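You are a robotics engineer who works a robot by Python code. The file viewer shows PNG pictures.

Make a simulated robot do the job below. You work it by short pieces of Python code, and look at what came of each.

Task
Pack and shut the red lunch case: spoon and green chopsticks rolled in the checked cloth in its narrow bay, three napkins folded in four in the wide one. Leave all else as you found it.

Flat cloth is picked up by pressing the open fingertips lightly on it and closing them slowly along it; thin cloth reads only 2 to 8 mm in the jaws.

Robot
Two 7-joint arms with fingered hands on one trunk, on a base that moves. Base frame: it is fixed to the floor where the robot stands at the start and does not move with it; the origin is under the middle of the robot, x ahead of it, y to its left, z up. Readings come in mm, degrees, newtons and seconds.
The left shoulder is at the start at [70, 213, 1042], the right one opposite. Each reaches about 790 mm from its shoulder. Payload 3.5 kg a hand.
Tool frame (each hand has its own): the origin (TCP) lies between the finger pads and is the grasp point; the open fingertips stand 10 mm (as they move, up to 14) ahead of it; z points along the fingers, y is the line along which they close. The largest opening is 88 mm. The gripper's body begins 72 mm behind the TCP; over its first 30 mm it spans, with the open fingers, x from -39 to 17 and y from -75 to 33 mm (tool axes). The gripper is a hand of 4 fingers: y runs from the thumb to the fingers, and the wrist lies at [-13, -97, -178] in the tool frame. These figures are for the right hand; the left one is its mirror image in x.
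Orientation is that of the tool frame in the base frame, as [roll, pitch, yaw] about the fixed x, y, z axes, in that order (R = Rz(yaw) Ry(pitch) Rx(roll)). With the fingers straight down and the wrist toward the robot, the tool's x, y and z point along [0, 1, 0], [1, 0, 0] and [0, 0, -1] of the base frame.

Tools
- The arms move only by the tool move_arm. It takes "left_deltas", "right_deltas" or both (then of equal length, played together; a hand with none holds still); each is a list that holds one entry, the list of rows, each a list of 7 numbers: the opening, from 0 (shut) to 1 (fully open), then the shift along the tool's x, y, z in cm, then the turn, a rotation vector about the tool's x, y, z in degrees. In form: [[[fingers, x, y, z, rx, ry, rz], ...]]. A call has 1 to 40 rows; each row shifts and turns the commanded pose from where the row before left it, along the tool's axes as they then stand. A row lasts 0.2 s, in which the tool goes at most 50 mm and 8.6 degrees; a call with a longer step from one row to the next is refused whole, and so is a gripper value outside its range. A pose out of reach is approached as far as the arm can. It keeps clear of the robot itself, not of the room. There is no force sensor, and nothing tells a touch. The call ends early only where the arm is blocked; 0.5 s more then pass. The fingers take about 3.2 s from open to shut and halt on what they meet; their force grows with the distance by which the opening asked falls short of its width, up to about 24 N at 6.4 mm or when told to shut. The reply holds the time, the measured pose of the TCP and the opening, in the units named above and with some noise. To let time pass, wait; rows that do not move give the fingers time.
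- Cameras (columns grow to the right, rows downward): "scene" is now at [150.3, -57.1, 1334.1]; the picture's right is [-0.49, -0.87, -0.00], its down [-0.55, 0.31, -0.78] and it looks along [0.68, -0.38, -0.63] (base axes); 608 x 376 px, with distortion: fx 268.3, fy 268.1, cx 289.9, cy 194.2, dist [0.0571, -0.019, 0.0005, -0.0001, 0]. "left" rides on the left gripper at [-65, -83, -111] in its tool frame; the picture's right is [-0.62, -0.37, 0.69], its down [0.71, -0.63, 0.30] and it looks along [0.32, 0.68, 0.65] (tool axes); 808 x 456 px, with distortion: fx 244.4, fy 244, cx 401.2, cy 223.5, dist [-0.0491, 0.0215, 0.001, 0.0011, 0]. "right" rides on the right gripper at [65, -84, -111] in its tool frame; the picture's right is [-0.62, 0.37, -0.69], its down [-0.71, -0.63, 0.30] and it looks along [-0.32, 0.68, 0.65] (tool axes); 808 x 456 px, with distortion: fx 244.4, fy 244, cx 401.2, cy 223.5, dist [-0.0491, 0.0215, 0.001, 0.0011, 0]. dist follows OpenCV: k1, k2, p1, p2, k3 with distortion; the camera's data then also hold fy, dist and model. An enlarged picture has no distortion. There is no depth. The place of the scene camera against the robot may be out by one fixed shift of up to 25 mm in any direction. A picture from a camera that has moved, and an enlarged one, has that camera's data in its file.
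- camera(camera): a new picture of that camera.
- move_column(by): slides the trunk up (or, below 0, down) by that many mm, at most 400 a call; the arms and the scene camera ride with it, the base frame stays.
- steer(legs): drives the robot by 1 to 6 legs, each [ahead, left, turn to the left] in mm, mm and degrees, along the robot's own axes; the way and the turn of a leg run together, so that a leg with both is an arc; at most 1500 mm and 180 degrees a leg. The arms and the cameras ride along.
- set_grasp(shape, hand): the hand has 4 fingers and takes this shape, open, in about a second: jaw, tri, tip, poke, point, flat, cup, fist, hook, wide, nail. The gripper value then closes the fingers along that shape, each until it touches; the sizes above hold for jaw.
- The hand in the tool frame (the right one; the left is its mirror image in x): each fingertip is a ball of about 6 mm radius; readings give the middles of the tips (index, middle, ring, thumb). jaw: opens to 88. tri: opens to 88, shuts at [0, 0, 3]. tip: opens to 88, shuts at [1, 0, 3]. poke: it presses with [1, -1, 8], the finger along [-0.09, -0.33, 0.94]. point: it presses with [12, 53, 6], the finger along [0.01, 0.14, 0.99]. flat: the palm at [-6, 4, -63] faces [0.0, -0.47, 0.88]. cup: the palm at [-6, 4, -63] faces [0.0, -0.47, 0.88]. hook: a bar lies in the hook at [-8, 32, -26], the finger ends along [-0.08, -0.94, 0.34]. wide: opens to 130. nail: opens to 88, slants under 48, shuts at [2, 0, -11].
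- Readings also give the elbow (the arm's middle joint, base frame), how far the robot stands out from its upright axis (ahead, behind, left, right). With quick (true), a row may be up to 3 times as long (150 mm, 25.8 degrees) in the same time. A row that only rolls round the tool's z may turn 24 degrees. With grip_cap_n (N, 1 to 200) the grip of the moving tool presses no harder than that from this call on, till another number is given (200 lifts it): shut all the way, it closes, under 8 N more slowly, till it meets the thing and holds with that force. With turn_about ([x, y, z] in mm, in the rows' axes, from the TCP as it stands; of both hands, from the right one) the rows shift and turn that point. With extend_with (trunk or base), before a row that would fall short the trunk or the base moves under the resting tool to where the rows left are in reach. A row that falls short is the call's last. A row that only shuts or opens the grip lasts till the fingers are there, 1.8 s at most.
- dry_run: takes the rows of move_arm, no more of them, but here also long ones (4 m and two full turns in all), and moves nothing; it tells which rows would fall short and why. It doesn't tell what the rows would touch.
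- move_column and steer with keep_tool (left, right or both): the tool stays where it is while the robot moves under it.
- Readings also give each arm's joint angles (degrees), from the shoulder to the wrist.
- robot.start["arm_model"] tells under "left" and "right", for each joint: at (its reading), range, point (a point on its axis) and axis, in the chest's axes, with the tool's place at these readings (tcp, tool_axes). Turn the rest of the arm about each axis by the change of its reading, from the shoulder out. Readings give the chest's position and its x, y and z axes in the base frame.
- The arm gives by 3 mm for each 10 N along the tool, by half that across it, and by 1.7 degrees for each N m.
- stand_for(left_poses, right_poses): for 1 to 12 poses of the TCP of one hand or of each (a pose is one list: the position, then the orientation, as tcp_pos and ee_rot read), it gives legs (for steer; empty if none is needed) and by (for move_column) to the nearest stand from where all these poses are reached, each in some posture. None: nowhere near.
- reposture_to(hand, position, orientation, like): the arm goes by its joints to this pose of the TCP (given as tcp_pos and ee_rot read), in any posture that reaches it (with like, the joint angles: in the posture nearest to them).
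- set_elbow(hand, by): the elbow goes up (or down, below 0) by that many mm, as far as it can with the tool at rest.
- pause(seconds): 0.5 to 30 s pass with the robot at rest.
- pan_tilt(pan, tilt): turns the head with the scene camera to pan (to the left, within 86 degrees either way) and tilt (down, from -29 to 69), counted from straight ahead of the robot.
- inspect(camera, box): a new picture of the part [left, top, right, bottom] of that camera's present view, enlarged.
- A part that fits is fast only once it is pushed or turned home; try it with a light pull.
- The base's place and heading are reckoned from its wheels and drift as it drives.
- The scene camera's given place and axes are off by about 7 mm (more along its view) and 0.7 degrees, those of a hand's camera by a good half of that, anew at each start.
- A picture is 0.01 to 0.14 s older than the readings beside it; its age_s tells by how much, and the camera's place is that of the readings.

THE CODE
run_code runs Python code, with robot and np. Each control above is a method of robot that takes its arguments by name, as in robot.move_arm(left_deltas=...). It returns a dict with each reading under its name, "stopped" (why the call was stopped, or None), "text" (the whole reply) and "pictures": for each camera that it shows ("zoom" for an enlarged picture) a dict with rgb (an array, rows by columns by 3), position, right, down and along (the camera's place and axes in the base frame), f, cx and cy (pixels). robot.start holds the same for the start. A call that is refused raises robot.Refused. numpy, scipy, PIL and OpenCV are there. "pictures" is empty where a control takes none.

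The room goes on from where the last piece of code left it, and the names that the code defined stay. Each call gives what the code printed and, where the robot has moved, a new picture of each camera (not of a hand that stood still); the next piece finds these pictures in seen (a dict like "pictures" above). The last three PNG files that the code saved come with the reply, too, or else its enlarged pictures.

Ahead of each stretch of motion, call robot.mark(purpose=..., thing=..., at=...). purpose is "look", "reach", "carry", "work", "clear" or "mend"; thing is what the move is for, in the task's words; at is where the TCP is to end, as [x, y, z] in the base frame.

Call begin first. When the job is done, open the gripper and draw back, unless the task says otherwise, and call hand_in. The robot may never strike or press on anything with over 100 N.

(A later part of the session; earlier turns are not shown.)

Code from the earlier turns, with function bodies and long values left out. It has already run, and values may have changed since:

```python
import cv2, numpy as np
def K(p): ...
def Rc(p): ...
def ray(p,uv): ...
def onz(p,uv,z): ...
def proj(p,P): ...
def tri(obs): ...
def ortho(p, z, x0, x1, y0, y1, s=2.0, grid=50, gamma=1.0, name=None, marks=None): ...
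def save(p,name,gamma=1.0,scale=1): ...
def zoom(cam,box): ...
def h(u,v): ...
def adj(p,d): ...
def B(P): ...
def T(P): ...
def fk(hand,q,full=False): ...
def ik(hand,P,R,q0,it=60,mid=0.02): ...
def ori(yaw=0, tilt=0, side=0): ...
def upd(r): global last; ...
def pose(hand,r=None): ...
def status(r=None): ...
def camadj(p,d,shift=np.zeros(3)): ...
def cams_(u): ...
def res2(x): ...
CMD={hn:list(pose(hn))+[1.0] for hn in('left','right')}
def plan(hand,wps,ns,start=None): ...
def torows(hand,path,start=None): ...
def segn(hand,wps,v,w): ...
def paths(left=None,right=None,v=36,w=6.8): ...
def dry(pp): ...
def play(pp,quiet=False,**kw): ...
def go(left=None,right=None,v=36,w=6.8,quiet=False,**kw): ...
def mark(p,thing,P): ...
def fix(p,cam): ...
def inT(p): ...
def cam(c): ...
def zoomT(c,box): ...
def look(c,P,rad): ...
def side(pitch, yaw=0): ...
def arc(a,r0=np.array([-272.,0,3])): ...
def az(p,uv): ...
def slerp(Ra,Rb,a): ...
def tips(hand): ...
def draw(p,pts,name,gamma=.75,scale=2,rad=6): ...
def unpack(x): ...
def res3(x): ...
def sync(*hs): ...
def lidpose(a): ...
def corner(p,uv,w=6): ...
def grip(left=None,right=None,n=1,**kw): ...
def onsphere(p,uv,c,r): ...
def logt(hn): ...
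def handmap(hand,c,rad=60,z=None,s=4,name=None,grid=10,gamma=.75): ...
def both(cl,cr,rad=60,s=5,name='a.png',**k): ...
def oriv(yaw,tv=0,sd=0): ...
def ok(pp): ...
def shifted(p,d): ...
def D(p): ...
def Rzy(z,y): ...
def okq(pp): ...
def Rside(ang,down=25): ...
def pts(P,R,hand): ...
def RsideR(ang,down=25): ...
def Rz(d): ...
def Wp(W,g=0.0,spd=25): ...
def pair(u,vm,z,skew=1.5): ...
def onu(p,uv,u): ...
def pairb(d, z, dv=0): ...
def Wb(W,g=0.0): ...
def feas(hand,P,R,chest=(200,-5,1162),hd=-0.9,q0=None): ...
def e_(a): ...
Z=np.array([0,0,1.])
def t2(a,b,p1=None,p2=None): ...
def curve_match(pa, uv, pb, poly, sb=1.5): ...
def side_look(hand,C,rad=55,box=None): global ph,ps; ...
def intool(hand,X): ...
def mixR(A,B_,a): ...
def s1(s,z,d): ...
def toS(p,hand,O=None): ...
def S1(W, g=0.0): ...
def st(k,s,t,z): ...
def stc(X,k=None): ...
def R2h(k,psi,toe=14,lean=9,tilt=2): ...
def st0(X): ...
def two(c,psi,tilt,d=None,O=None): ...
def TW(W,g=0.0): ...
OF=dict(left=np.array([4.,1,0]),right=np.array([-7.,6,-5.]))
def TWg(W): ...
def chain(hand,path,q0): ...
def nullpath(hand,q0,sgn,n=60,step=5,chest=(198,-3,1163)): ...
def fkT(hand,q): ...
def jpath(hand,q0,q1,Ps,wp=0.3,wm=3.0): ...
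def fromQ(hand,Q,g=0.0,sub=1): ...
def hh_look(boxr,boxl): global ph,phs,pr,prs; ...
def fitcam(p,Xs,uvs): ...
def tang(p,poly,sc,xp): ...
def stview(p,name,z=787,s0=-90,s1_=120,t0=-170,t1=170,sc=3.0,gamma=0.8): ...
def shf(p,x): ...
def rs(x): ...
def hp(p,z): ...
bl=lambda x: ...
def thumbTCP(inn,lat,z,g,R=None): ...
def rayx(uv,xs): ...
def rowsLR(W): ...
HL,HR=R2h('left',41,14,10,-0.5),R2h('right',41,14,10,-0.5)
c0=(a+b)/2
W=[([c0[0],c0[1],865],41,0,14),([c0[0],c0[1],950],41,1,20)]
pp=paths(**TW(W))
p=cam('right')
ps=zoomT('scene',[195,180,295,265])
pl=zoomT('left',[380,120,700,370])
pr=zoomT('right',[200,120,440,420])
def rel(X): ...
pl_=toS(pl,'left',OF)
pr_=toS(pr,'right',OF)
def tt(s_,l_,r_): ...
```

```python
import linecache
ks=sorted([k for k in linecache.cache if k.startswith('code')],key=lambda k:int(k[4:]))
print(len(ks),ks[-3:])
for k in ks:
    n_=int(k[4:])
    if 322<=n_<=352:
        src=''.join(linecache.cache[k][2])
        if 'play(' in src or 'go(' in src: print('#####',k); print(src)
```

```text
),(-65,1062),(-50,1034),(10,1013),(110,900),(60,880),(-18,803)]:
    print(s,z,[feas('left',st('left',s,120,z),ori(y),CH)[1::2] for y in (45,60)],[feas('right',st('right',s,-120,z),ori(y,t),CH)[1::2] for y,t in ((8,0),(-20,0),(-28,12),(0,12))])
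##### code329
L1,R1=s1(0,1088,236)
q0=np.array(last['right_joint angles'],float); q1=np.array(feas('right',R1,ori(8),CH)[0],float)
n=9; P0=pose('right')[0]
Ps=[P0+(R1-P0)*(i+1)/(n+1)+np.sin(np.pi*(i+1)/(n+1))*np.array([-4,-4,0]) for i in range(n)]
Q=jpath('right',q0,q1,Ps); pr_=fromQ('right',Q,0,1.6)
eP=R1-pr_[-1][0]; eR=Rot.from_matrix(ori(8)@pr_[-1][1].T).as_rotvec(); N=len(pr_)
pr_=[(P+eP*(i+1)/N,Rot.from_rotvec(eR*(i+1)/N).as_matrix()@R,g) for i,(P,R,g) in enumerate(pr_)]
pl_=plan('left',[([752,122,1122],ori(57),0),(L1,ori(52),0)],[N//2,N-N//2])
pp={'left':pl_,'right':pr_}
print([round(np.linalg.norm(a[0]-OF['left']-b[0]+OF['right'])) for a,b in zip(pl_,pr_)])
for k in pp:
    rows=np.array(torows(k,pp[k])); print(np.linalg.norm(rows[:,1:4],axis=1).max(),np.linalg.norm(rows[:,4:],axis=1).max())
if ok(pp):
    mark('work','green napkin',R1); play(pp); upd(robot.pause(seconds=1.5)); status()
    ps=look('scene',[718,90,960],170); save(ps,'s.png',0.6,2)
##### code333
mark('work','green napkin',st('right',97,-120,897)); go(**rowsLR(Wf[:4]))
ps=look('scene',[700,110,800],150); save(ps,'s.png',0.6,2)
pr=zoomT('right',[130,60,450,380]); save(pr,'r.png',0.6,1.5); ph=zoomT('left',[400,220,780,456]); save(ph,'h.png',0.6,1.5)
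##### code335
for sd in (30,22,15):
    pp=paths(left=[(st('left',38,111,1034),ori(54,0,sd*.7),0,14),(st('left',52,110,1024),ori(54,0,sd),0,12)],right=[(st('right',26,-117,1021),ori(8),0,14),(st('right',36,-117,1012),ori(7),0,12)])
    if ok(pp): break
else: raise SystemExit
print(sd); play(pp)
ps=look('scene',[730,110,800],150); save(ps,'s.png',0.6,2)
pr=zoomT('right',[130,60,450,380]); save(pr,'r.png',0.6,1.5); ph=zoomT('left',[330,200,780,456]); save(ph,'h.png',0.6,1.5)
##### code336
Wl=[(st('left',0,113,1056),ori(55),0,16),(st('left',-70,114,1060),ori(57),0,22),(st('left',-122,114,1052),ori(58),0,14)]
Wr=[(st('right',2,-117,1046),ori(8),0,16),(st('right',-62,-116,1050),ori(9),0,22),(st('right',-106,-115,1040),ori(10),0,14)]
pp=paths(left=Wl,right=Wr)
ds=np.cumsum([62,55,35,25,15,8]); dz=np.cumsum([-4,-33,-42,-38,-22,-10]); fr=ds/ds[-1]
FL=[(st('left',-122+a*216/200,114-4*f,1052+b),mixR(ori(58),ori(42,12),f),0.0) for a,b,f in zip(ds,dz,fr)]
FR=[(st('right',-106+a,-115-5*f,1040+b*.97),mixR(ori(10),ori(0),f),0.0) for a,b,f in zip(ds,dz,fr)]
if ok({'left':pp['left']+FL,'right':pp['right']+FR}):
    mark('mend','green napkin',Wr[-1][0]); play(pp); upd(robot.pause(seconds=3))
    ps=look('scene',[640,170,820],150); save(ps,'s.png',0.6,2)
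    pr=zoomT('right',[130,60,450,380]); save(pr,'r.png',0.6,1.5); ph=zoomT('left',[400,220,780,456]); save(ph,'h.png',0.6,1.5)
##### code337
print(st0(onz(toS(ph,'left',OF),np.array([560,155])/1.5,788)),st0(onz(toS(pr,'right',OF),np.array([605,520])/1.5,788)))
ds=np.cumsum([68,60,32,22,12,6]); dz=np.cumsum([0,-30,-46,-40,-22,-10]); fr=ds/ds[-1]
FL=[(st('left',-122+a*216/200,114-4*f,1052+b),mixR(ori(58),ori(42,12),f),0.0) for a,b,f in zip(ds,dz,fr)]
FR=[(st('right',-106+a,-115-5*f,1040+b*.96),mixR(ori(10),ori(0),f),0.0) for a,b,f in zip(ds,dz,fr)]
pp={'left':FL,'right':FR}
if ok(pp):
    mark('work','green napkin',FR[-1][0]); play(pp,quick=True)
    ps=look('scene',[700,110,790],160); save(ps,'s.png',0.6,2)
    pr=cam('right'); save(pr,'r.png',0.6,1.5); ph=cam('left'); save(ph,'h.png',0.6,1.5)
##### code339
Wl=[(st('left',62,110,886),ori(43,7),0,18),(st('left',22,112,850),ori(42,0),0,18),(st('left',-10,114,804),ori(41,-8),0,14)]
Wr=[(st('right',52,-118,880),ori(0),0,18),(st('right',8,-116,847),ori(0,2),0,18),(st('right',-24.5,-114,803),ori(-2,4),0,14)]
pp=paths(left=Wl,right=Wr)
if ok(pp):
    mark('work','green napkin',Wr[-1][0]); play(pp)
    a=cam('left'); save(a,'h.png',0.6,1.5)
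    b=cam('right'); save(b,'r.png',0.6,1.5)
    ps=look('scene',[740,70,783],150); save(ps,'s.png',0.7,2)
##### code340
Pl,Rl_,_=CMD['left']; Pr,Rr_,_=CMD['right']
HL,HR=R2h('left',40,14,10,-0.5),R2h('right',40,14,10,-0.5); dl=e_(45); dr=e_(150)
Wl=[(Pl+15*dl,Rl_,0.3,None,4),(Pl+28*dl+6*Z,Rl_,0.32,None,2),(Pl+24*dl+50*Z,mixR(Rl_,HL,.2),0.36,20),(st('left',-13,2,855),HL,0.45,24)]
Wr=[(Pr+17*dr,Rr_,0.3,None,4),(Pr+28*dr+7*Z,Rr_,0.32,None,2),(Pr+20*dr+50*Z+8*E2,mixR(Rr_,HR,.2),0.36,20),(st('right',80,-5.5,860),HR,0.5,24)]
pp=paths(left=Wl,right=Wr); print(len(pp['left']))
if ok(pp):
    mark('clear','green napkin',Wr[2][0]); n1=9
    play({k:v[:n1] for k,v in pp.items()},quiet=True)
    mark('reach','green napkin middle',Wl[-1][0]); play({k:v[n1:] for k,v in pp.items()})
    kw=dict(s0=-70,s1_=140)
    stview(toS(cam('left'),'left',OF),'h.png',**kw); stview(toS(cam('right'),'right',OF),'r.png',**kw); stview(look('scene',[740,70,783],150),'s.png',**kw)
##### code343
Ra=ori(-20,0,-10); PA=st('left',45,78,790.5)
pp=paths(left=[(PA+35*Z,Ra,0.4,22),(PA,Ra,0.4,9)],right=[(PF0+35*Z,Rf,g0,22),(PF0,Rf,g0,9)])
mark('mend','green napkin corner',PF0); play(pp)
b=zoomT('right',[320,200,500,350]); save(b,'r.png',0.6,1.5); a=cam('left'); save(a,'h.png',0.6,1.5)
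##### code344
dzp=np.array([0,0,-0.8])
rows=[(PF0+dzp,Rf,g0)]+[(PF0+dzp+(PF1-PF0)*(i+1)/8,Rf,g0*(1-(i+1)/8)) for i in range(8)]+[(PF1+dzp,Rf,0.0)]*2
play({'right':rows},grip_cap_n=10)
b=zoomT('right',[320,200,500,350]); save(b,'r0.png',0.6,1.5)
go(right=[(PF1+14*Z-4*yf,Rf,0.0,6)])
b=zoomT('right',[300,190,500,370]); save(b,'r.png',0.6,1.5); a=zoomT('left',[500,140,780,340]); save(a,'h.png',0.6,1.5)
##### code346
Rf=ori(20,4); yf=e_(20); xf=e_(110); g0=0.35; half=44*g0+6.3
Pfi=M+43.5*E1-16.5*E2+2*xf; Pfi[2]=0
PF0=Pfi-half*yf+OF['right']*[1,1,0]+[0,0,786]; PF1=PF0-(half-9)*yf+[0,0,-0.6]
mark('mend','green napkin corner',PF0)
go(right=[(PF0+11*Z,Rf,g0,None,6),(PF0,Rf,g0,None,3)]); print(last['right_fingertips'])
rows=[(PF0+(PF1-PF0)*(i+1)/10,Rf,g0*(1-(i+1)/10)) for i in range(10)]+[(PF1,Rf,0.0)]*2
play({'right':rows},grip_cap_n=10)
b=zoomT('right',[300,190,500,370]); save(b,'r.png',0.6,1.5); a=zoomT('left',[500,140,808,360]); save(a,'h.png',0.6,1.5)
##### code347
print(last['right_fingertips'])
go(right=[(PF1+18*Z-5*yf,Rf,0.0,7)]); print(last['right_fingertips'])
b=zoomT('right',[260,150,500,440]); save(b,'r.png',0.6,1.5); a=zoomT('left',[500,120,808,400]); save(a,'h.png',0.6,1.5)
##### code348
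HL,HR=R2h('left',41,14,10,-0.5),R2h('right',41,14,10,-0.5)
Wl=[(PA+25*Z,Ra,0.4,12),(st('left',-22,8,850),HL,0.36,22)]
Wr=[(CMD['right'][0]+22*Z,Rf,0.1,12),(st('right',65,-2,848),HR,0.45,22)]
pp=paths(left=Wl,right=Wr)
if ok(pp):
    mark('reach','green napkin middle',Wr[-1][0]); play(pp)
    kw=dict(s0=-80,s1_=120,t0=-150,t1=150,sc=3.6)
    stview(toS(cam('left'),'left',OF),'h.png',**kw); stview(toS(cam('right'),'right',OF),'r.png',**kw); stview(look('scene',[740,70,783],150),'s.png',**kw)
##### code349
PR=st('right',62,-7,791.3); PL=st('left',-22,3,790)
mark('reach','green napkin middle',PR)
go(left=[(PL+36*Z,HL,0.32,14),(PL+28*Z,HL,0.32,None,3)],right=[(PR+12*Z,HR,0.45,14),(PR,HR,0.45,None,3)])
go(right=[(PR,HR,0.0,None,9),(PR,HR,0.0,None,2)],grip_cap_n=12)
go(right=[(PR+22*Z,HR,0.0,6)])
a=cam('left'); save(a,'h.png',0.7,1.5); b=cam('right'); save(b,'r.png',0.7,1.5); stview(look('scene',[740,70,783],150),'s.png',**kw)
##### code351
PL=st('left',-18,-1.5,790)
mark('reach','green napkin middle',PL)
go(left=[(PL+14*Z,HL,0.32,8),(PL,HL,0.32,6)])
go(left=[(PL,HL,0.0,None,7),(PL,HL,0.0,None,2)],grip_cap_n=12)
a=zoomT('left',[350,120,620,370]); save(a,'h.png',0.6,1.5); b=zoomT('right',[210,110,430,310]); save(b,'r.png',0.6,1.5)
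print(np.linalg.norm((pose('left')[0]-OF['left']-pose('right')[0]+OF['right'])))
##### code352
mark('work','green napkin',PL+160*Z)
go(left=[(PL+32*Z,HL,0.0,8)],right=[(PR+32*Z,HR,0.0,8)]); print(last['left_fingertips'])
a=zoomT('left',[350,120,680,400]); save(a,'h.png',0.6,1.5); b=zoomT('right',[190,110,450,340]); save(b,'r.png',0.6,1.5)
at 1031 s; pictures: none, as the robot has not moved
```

```python
out=''
for k in ks:
    n_=int(k[4:])
    if 205<=n_<=301:
        src=''.join(linecache.cache[k][2])
        if 'grip_cap_n' in src or 'quick' in src: out+='##### '+k+'\n'+'\n'.join(l for l in src.split('\n') if 'save(' not in l and 'stview' not in l)[:800]+'\n'
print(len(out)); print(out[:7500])
```

```text
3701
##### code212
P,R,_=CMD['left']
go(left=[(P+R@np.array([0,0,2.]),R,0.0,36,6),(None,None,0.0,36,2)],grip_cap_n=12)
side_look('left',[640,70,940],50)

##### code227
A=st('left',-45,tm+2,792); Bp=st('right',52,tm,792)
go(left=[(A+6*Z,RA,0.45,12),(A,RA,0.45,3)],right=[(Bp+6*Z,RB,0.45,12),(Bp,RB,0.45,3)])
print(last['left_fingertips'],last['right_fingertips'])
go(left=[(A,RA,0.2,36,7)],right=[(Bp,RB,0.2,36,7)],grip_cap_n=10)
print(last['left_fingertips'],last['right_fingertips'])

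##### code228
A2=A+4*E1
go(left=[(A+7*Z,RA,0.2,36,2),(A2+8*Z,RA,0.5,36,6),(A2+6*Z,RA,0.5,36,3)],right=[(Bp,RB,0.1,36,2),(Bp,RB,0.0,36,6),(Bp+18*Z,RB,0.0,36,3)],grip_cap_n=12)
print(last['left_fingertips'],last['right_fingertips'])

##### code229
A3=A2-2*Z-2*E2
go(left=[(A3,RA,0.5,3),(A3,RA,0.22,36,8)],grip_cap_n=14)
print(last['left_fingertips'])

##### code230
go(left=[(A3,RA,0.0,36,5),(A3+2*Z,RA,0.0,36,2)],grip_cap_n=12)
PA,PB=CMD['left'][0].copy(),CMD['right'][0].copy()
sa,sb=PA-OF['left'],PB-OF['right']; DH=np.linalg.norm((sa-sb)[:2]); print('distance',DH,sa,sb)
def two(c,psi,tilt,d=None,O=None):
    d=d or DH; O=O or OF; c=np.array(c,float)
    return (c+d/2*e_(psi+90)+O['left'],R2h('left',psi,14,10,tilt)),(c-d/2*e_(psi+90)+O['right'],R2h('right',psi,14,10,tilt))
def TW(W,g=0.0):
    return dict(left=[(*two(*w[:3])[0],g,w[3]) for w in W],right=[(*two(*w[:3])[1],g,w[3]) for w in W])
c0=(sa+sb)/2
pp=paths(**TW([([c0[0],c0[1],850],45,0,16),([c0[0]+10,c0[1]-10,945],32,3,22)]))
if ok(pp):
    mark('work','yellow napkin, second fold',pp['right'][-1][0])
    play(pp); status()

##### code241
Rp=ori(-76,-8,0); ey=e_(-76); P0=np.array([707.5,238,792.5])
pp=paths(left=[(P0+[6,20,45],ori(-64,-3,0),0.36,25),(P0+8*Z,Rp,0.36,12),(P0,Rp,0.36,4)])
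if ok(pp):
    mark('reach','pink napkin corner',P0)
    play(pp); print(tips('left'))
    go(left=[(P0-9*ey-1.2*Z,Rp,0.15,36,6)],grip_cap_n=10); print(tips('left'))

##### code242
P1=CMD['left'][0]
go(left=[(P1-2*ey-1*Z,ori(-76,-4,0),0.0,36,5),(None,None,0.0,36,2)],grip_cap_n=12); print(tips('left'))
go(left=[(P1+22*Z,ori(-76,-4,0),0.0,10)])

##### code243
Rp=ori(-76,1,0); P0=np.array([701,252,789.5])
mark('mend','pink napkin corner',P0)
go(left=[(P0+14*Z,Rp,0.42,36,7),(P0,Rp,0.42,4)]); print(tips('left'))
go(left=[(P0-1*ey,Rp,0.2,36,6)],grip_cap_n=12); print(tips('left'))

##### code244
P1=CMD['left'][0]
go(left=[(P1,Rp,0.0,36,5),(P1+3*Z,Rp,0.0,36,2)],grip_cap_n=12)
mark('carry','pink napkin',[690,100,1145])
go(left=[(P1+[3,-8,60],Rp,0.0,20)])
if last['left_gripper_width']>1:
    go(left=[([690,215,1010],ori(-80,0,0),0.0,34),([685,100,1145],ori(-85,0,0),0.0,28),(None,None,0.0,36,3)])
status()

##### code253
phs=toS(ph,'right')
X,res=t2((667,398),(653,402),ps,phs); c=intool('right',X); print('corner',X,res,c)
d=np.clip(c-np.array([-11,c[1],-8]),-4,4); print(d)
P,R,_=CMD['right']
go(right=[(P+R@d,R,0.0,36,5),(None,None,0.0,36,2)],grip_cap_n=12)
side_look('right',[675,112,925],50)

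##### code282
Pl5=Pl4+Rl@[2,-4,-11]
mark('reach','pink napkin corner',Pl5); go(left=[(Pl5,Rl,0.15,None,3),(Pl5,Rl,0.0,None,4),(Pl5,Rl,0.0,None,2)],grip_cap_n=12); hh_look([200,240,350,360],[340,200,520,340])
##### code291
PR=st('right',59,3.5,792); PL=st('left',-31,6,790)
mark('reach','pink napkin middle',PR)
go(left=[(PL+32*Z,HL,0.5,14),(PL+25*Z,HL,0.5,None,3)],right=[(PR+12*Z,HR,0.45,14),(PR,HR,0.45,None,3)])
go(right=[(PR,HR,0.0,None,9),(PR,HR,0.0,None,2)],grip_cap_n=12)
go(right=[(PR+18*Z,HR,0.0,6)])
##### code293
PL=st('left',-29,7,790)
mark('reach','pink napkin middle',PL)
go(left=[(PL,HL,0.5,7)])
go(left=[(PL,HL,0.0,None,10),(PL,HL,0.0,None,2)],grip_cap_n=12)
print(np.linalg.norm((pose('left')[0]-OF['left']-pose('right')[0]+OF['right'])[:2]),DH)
at 1031 s; pictures: none, as the robot has not moved
```

```python
ff,ll=e_(41),e_(131); cc=np.array([c0[0],c0[1],0.])
def cz(x,y,z): return cc+x*ff+y*ll+z*Z
W=[(cz(45,15,944),41,0,14),(cz(48,18,917),41,-2,10),(cz(5,18,908),41,-5,12),(cz(-38,18,902),41,-8,12)]
pp=paths(**TW(W)); print(len(pp['left']))
if ok(pp):
    mark('mend','green napkin',two(*W[-1][:3])[1][0]); play(pp)
    ps=look('scene',cz(-10,18,830),130); save(ps,'s.png',0.7,2)
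    pl=cam('left'); save(pl,'l.png',0.7,1.5)
    pr=cam('right'); save(pr,'r.png',0.7,1.5)
```

```text
15
left at [666.7  91.3 901.6] err [-1.  -0.1 -0.4] 0.3 deg w 3.1
right at [710.5  35.7 897.3] err [ 1.1 -0.1  0.3] 0.2 deg w 4.7
at 1035 s; pictures: scene, right, left, s.png, l.png, r.png
```

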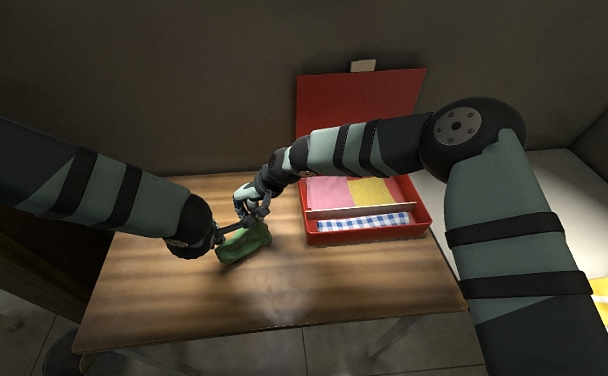

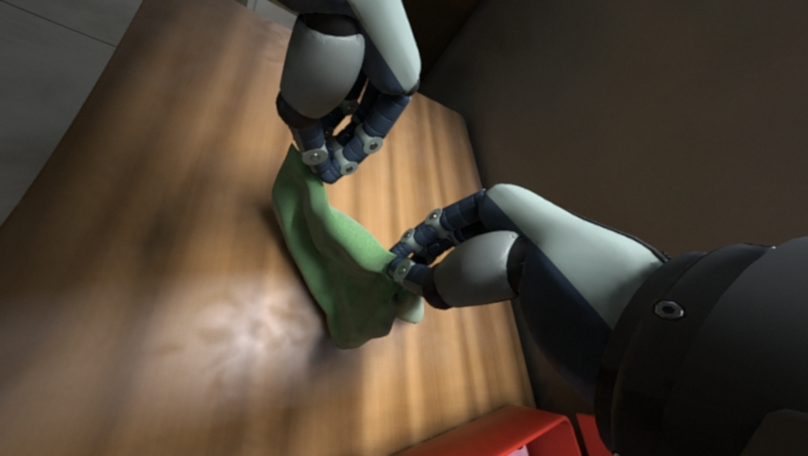

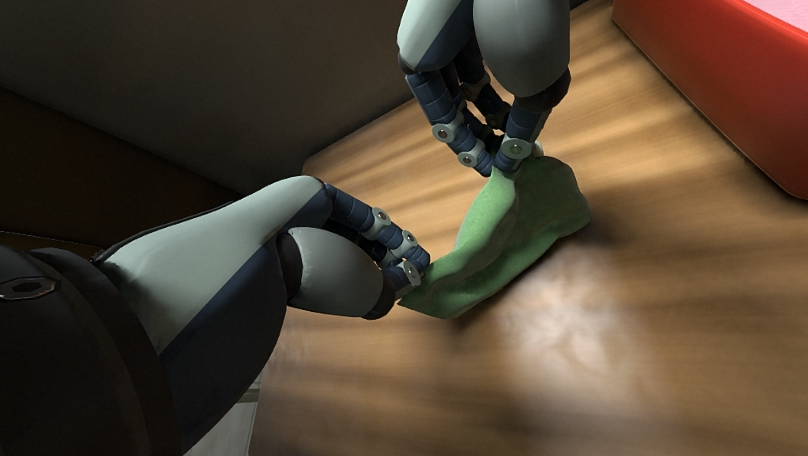

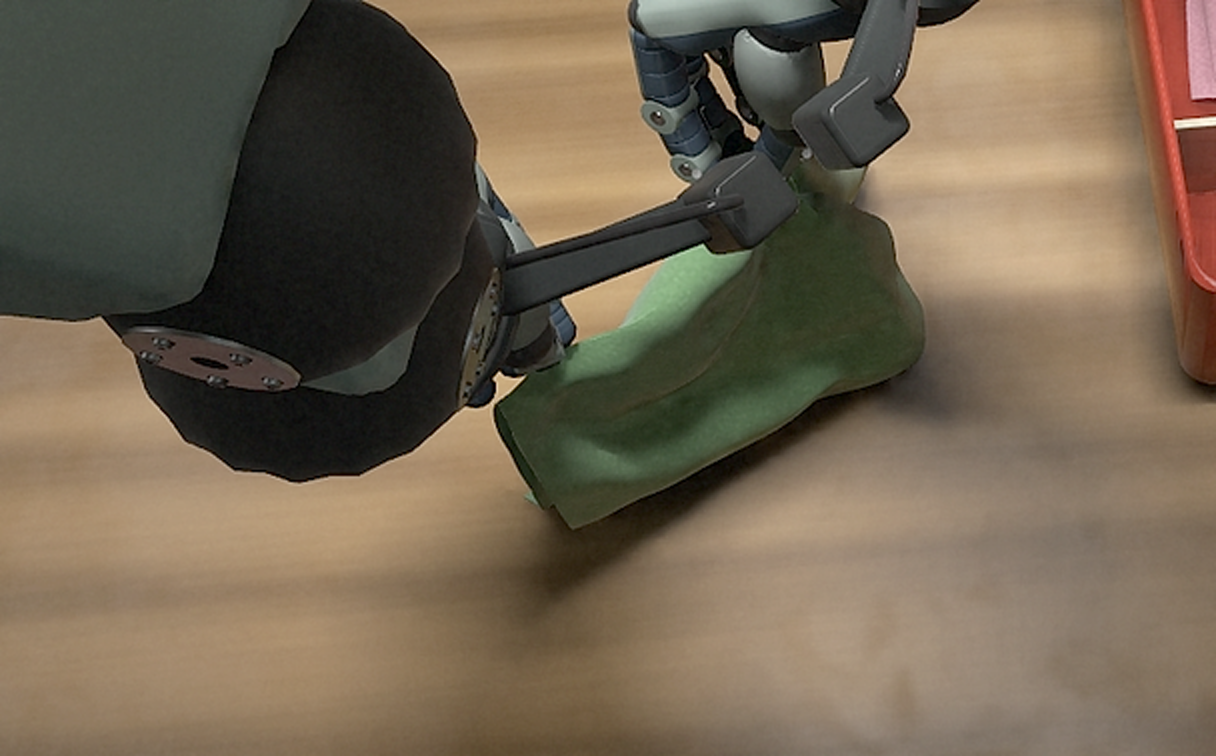

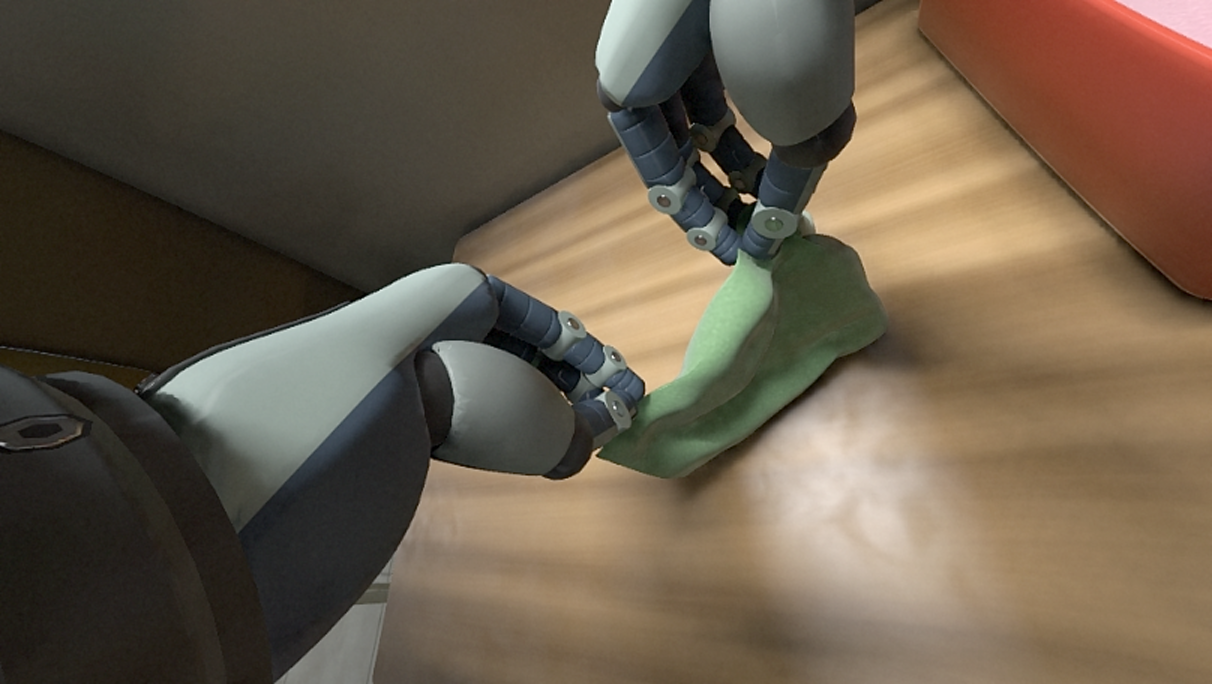

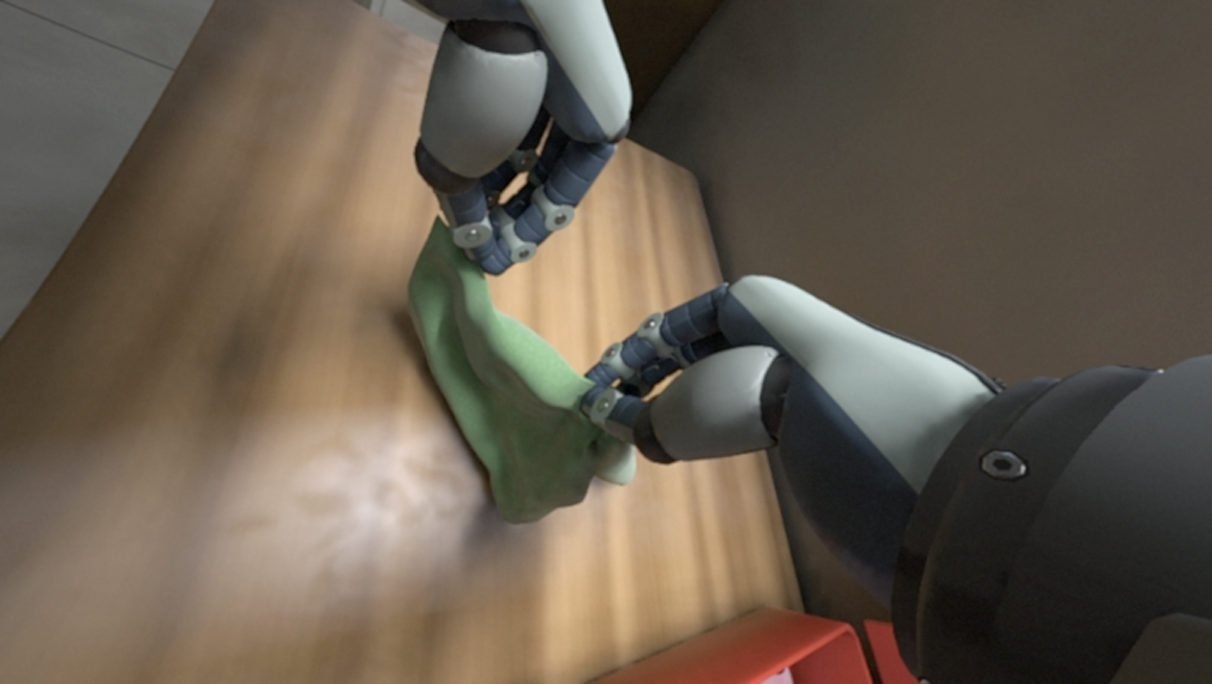

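```python
pl_=toS(pl,'left',OF); pr_=toS(pr,'right',OF)
def rel2(X): X=np.array(X)-cc; return np.array([X@ff,X@ll,X[2]]).round(0)
def tt(s_,l_,r_,sc=2):
    o=[]
    if s_: o.append((ps,np.array(s_)/sc))
    if l_: o.append((pl_,np.array(l_)/1.5))
    if r_: o.append((pr_,np.array(r_)/1.5))
    return tri(o)
for nm,x in dict(bend=((575,528),(672,477),(408,295)),top=((496,405),(597,455),(438,218)),fold=((922,350),(885,332),(517,522))).items():
    r_=tt(*x); print(nm,r_, rel2(r_[0]))
print(rel2(onz(ps,np.array([525,497])/2,785)),rel2(onz(ps,np.array([545,508])/2,785)))
z1=zoomT('scene',[205,235,250,275]); save(z1,'s.png',0.6,2)
```

```text
bend (array([641.7,  98.4, 834.2]), [4.8, 2.2, 2.7]) [-49.  79. 834.]
top (array([647.7, 105.4, 899.2]), [1.1, 0.7, 0.5]) [-40.  80. 899.]
fold (array([716.2, -19.1, 788.8]), [0.6, 4.5, 4.0]) [-70. -59. 789.]
[ -8.  75. 785.] [-17.  72. 785.]
at 1035 s; pictures: s.png
```

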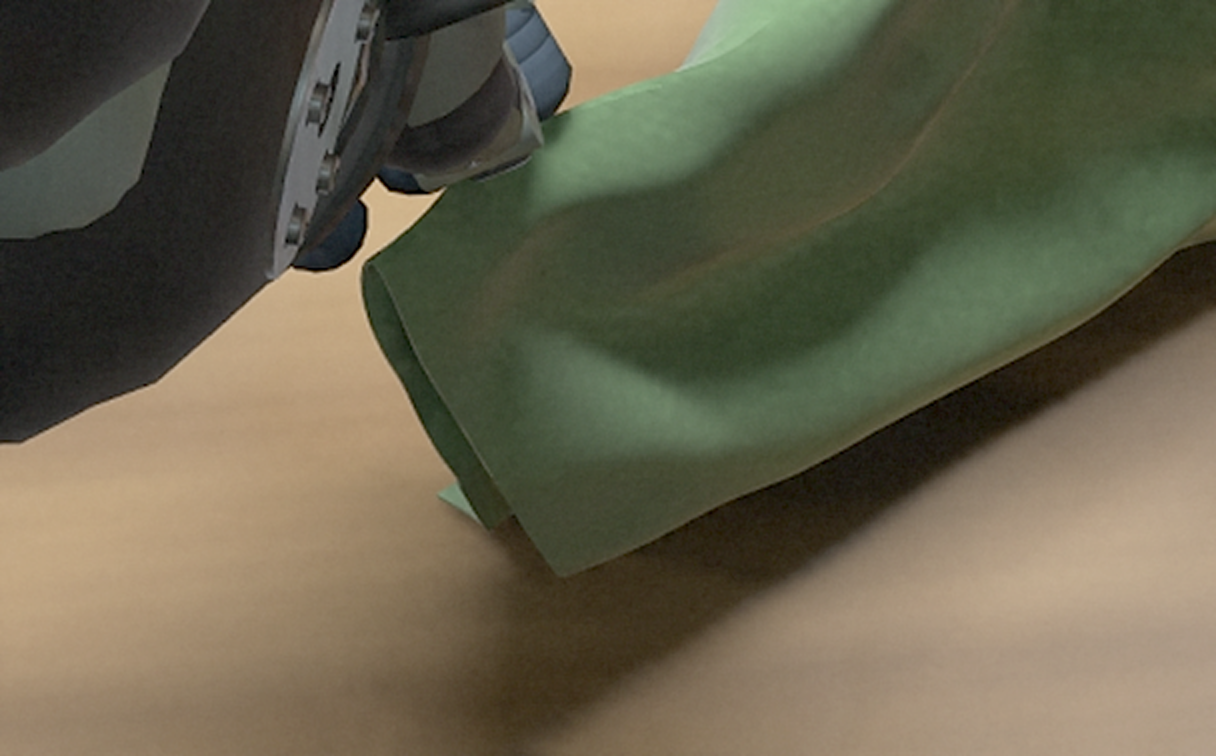

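```python
Pl,Rl_,_=CMD['left']; Pr,Rr_,_=CMD['right']
Rw=mixR(ori(12),RsideR(-15,25),.55)
Wr=[(Pr+2*Z,Rr_,0.32,None,4),(Pr-22*ll+24*Z,mixR(Rr_,Rw,.1),0.35,14),([722,-40,935],mixR(Rr_,Rw,.55),0.35,20),([715,-70,935],Rw,0.35,14)]
Wl=[(Pl+4*Z,Rl_,0,None,4),(Pl+[-3,8,14],Rl_,0,14),([690,118,1030],mixR(Rl_,ori(35),.6),0,20),([705,115,1110],ori(35),0,14)]
pp=paths(left=Wl,right=Wr); print(len(pp['left']))
if ok(pp):
    mark('mend','green napkin',Wl[-1][0])
    play({k:v[:7] for k,v in pp.items()})
    save(zoomT('left',[380,60,700,370]),'l.png',0.7,1.5); save(cam('right'),'r.png',0.7,1.5)
    rest={k:v[7:] for k,v in pp.items()}
```

```text
19
left at [664.2 100.  916. ] err [-0.6  0.7  0. ] 0.2 deg w 3.1
right at [724.5  19.1 921.2] err [ 0.7 -0.2  0.2] 0.4 deg w 29.6
at 1037 s; pictures: scene, right, left, l.png, r.png
```

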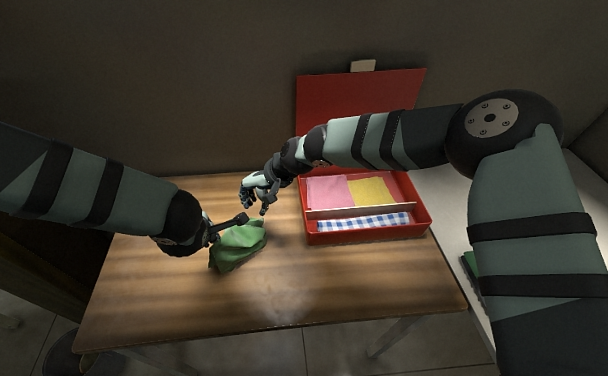

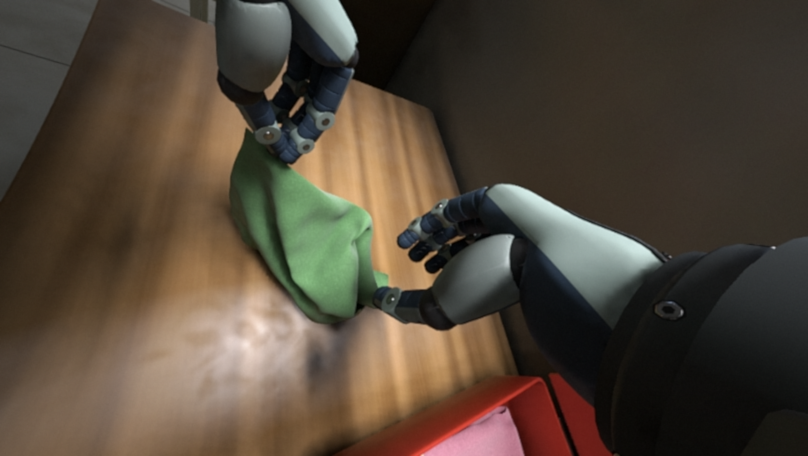

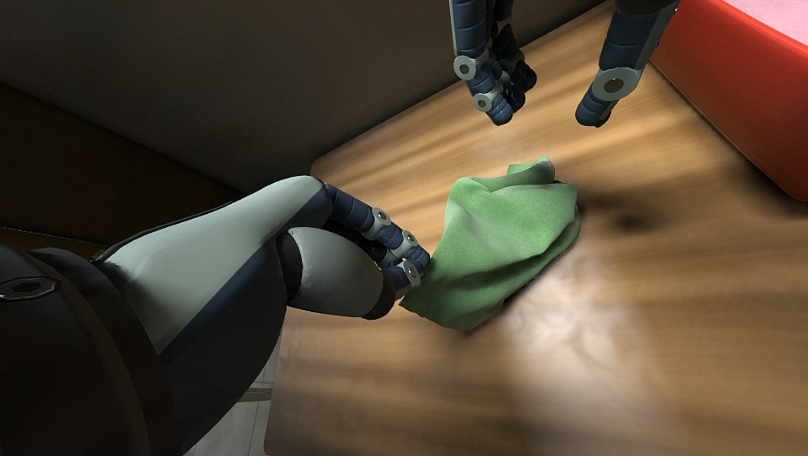

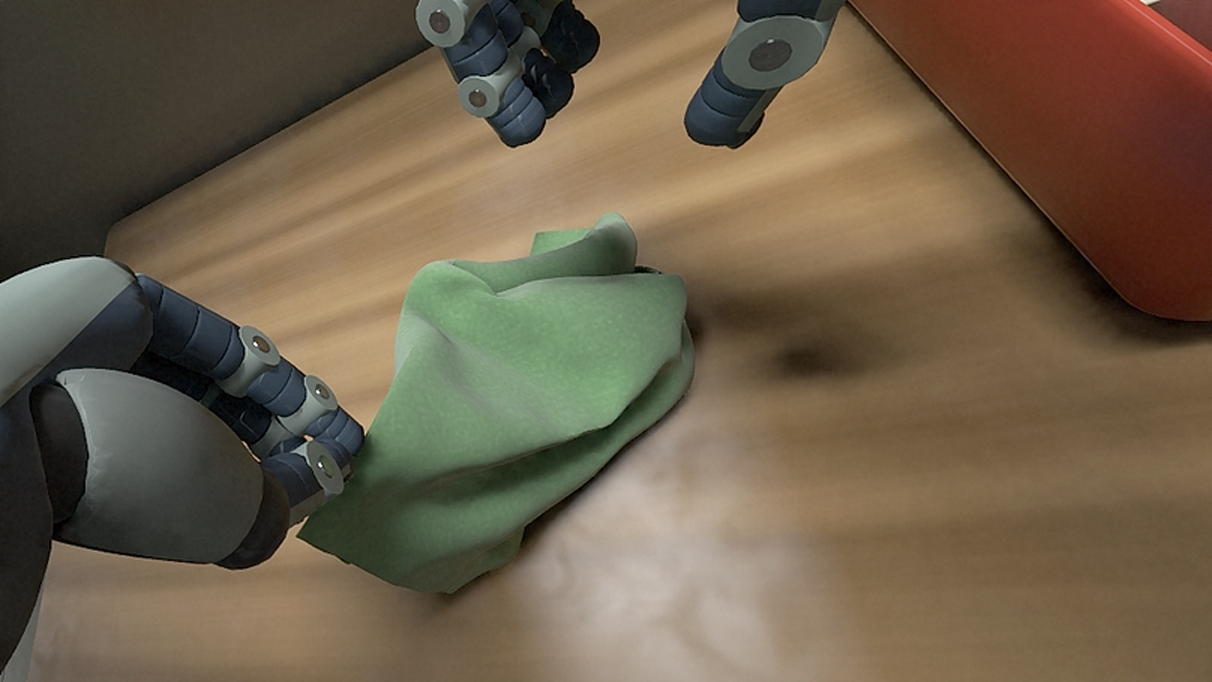

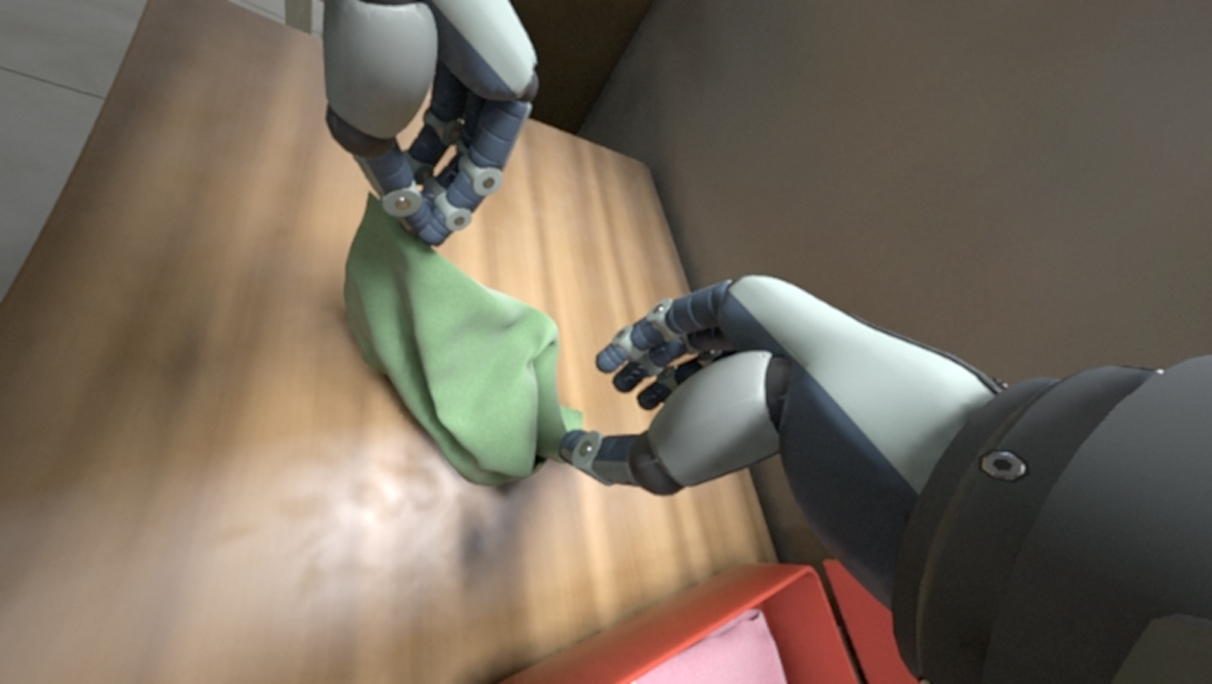

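```python
play(rest); upd(robot.pause(seconds=2)); status()
ps=look('scene',[705,115,970],140); save(ps,'s.png',0.7,2)
pr=cam('right'); save(pr,'r.png',0.7,1.5); pl=zoomT('left',[370,170,700,430]); save(pl,'l.png',0.7,1.5)
```

```text
left at [ 704.1  116.2 1109.8] err [-0.9  1.2 -0.2] 0.2 deg w 3.1
right at [715.1 -70.2 934.9] err [ 0.1 -0.2 -0.1] 0.3 deg w 29.6
left [ 704.   116.1 1109.8] z [0.0, -0.0, -1.0] y [0.82, 0.57, -0.0] w 3.1 jaw q [153.0, 3.0, 43.0, 104.0, 62.0, -22.0, 29.0] elb [ 423.  205. 1417.]
right [715.2 -70.1 935.1] z [0.09, 0.58, -0.81] y [1.0, -0.05, 0.07] w 29.6 jaw q [112.0, 40.0, 47.0, 118.0, 12.0, 28.0, -16.0] elb [ 488. -392. 1235.]
t 1043.2 stopped None chest [ 199.1   -0.9 1164. ] base [184.6, -45.8, -15.3]
at 1043 s; pictures: scene, right, left, s.png, r.png, l.png
```

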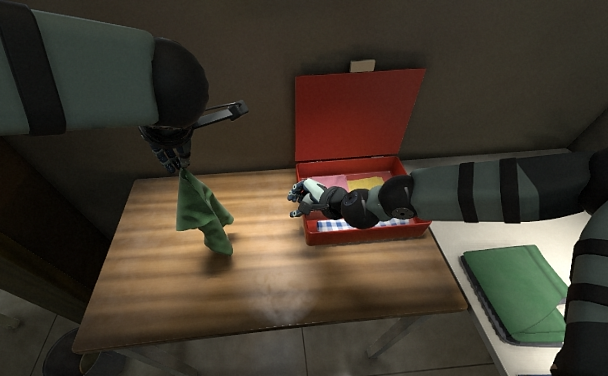

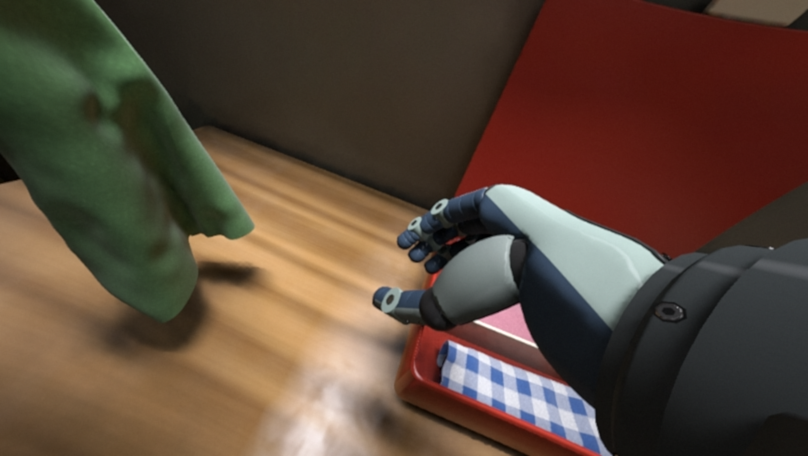

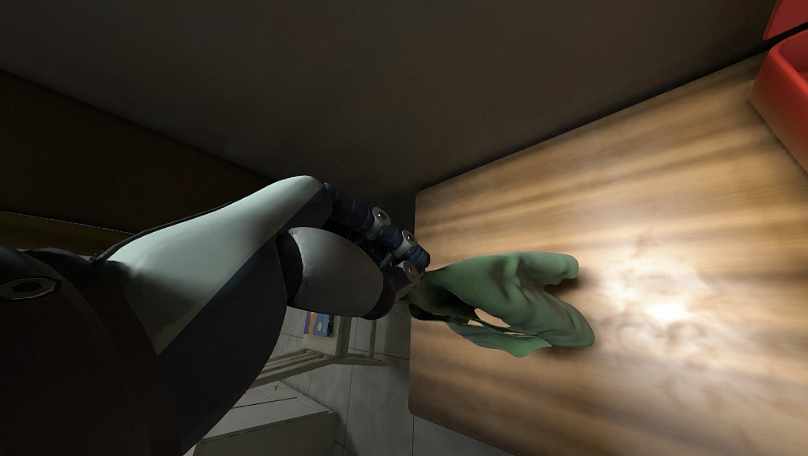

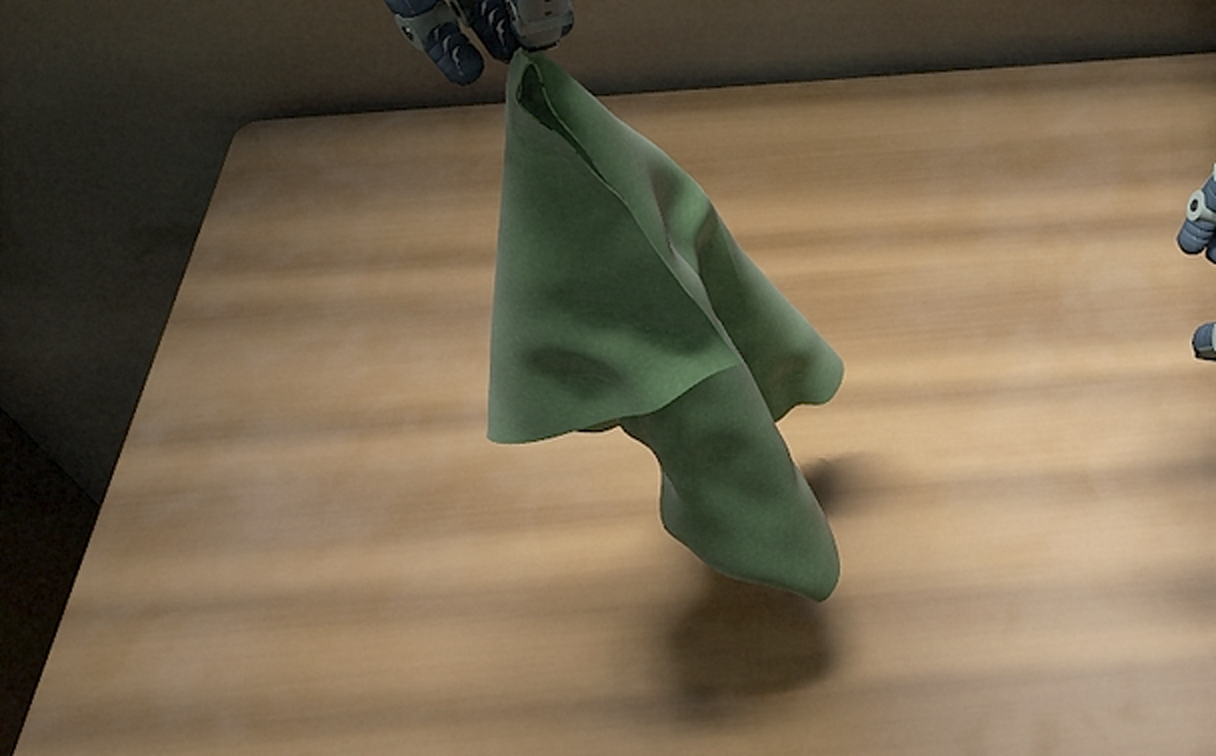

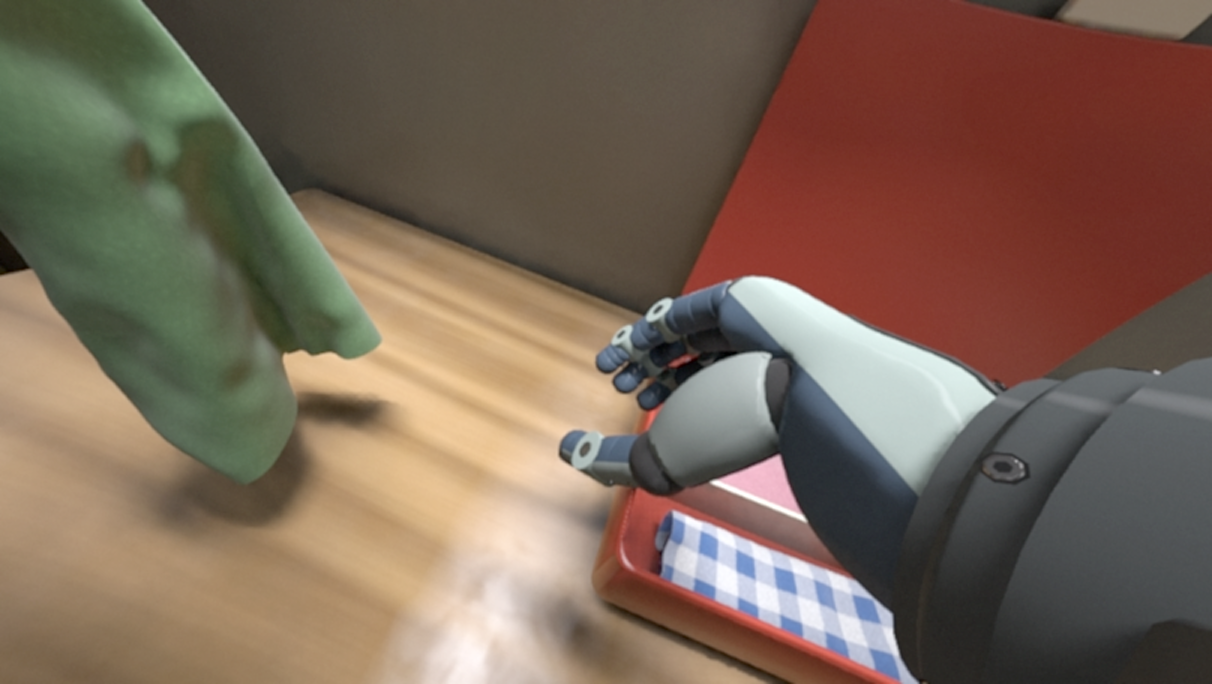

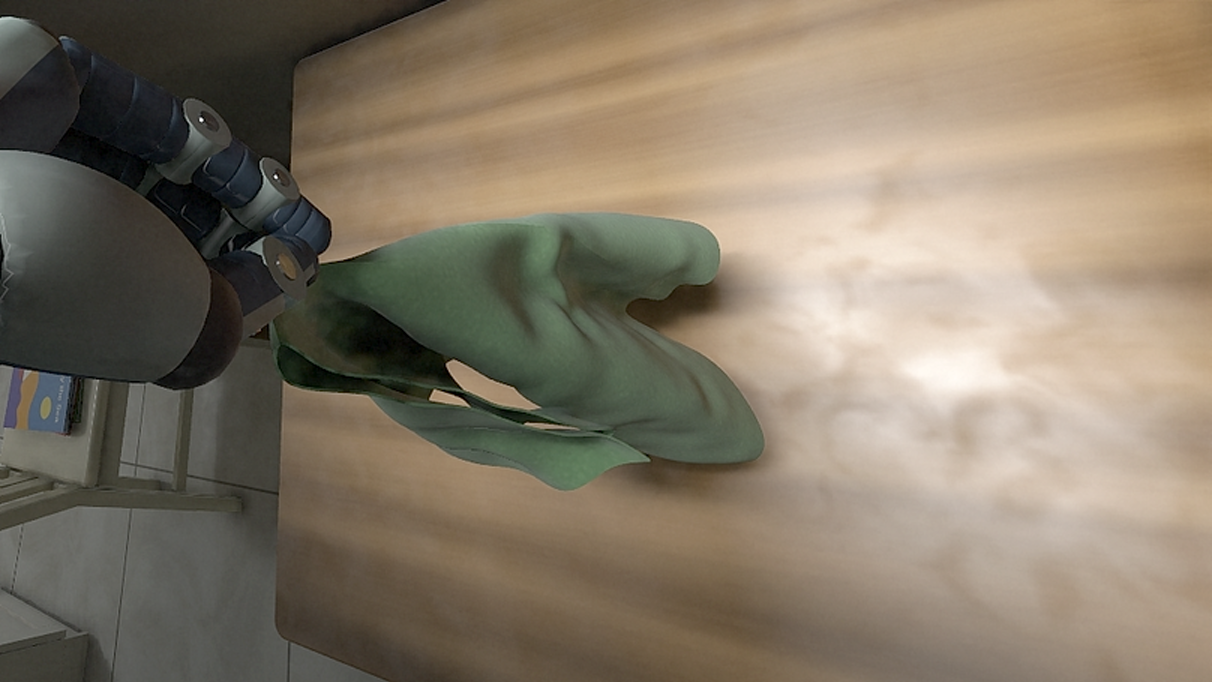

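```python
import time
time.sleep(1.5)
ps=look('scene',[705,115,970],140); save(ps,'s.png',0.6,2)
pr=cam('right'); save(zoomT('right',[0,60,330,380]),'r.png',0.6,1.5); pl=zoomT('left',[390,220,640,400]); save(pl,'l.png',0.6,1.5)
```

```text
at 1043 s; pictures: s.png, r.png, l.png
```

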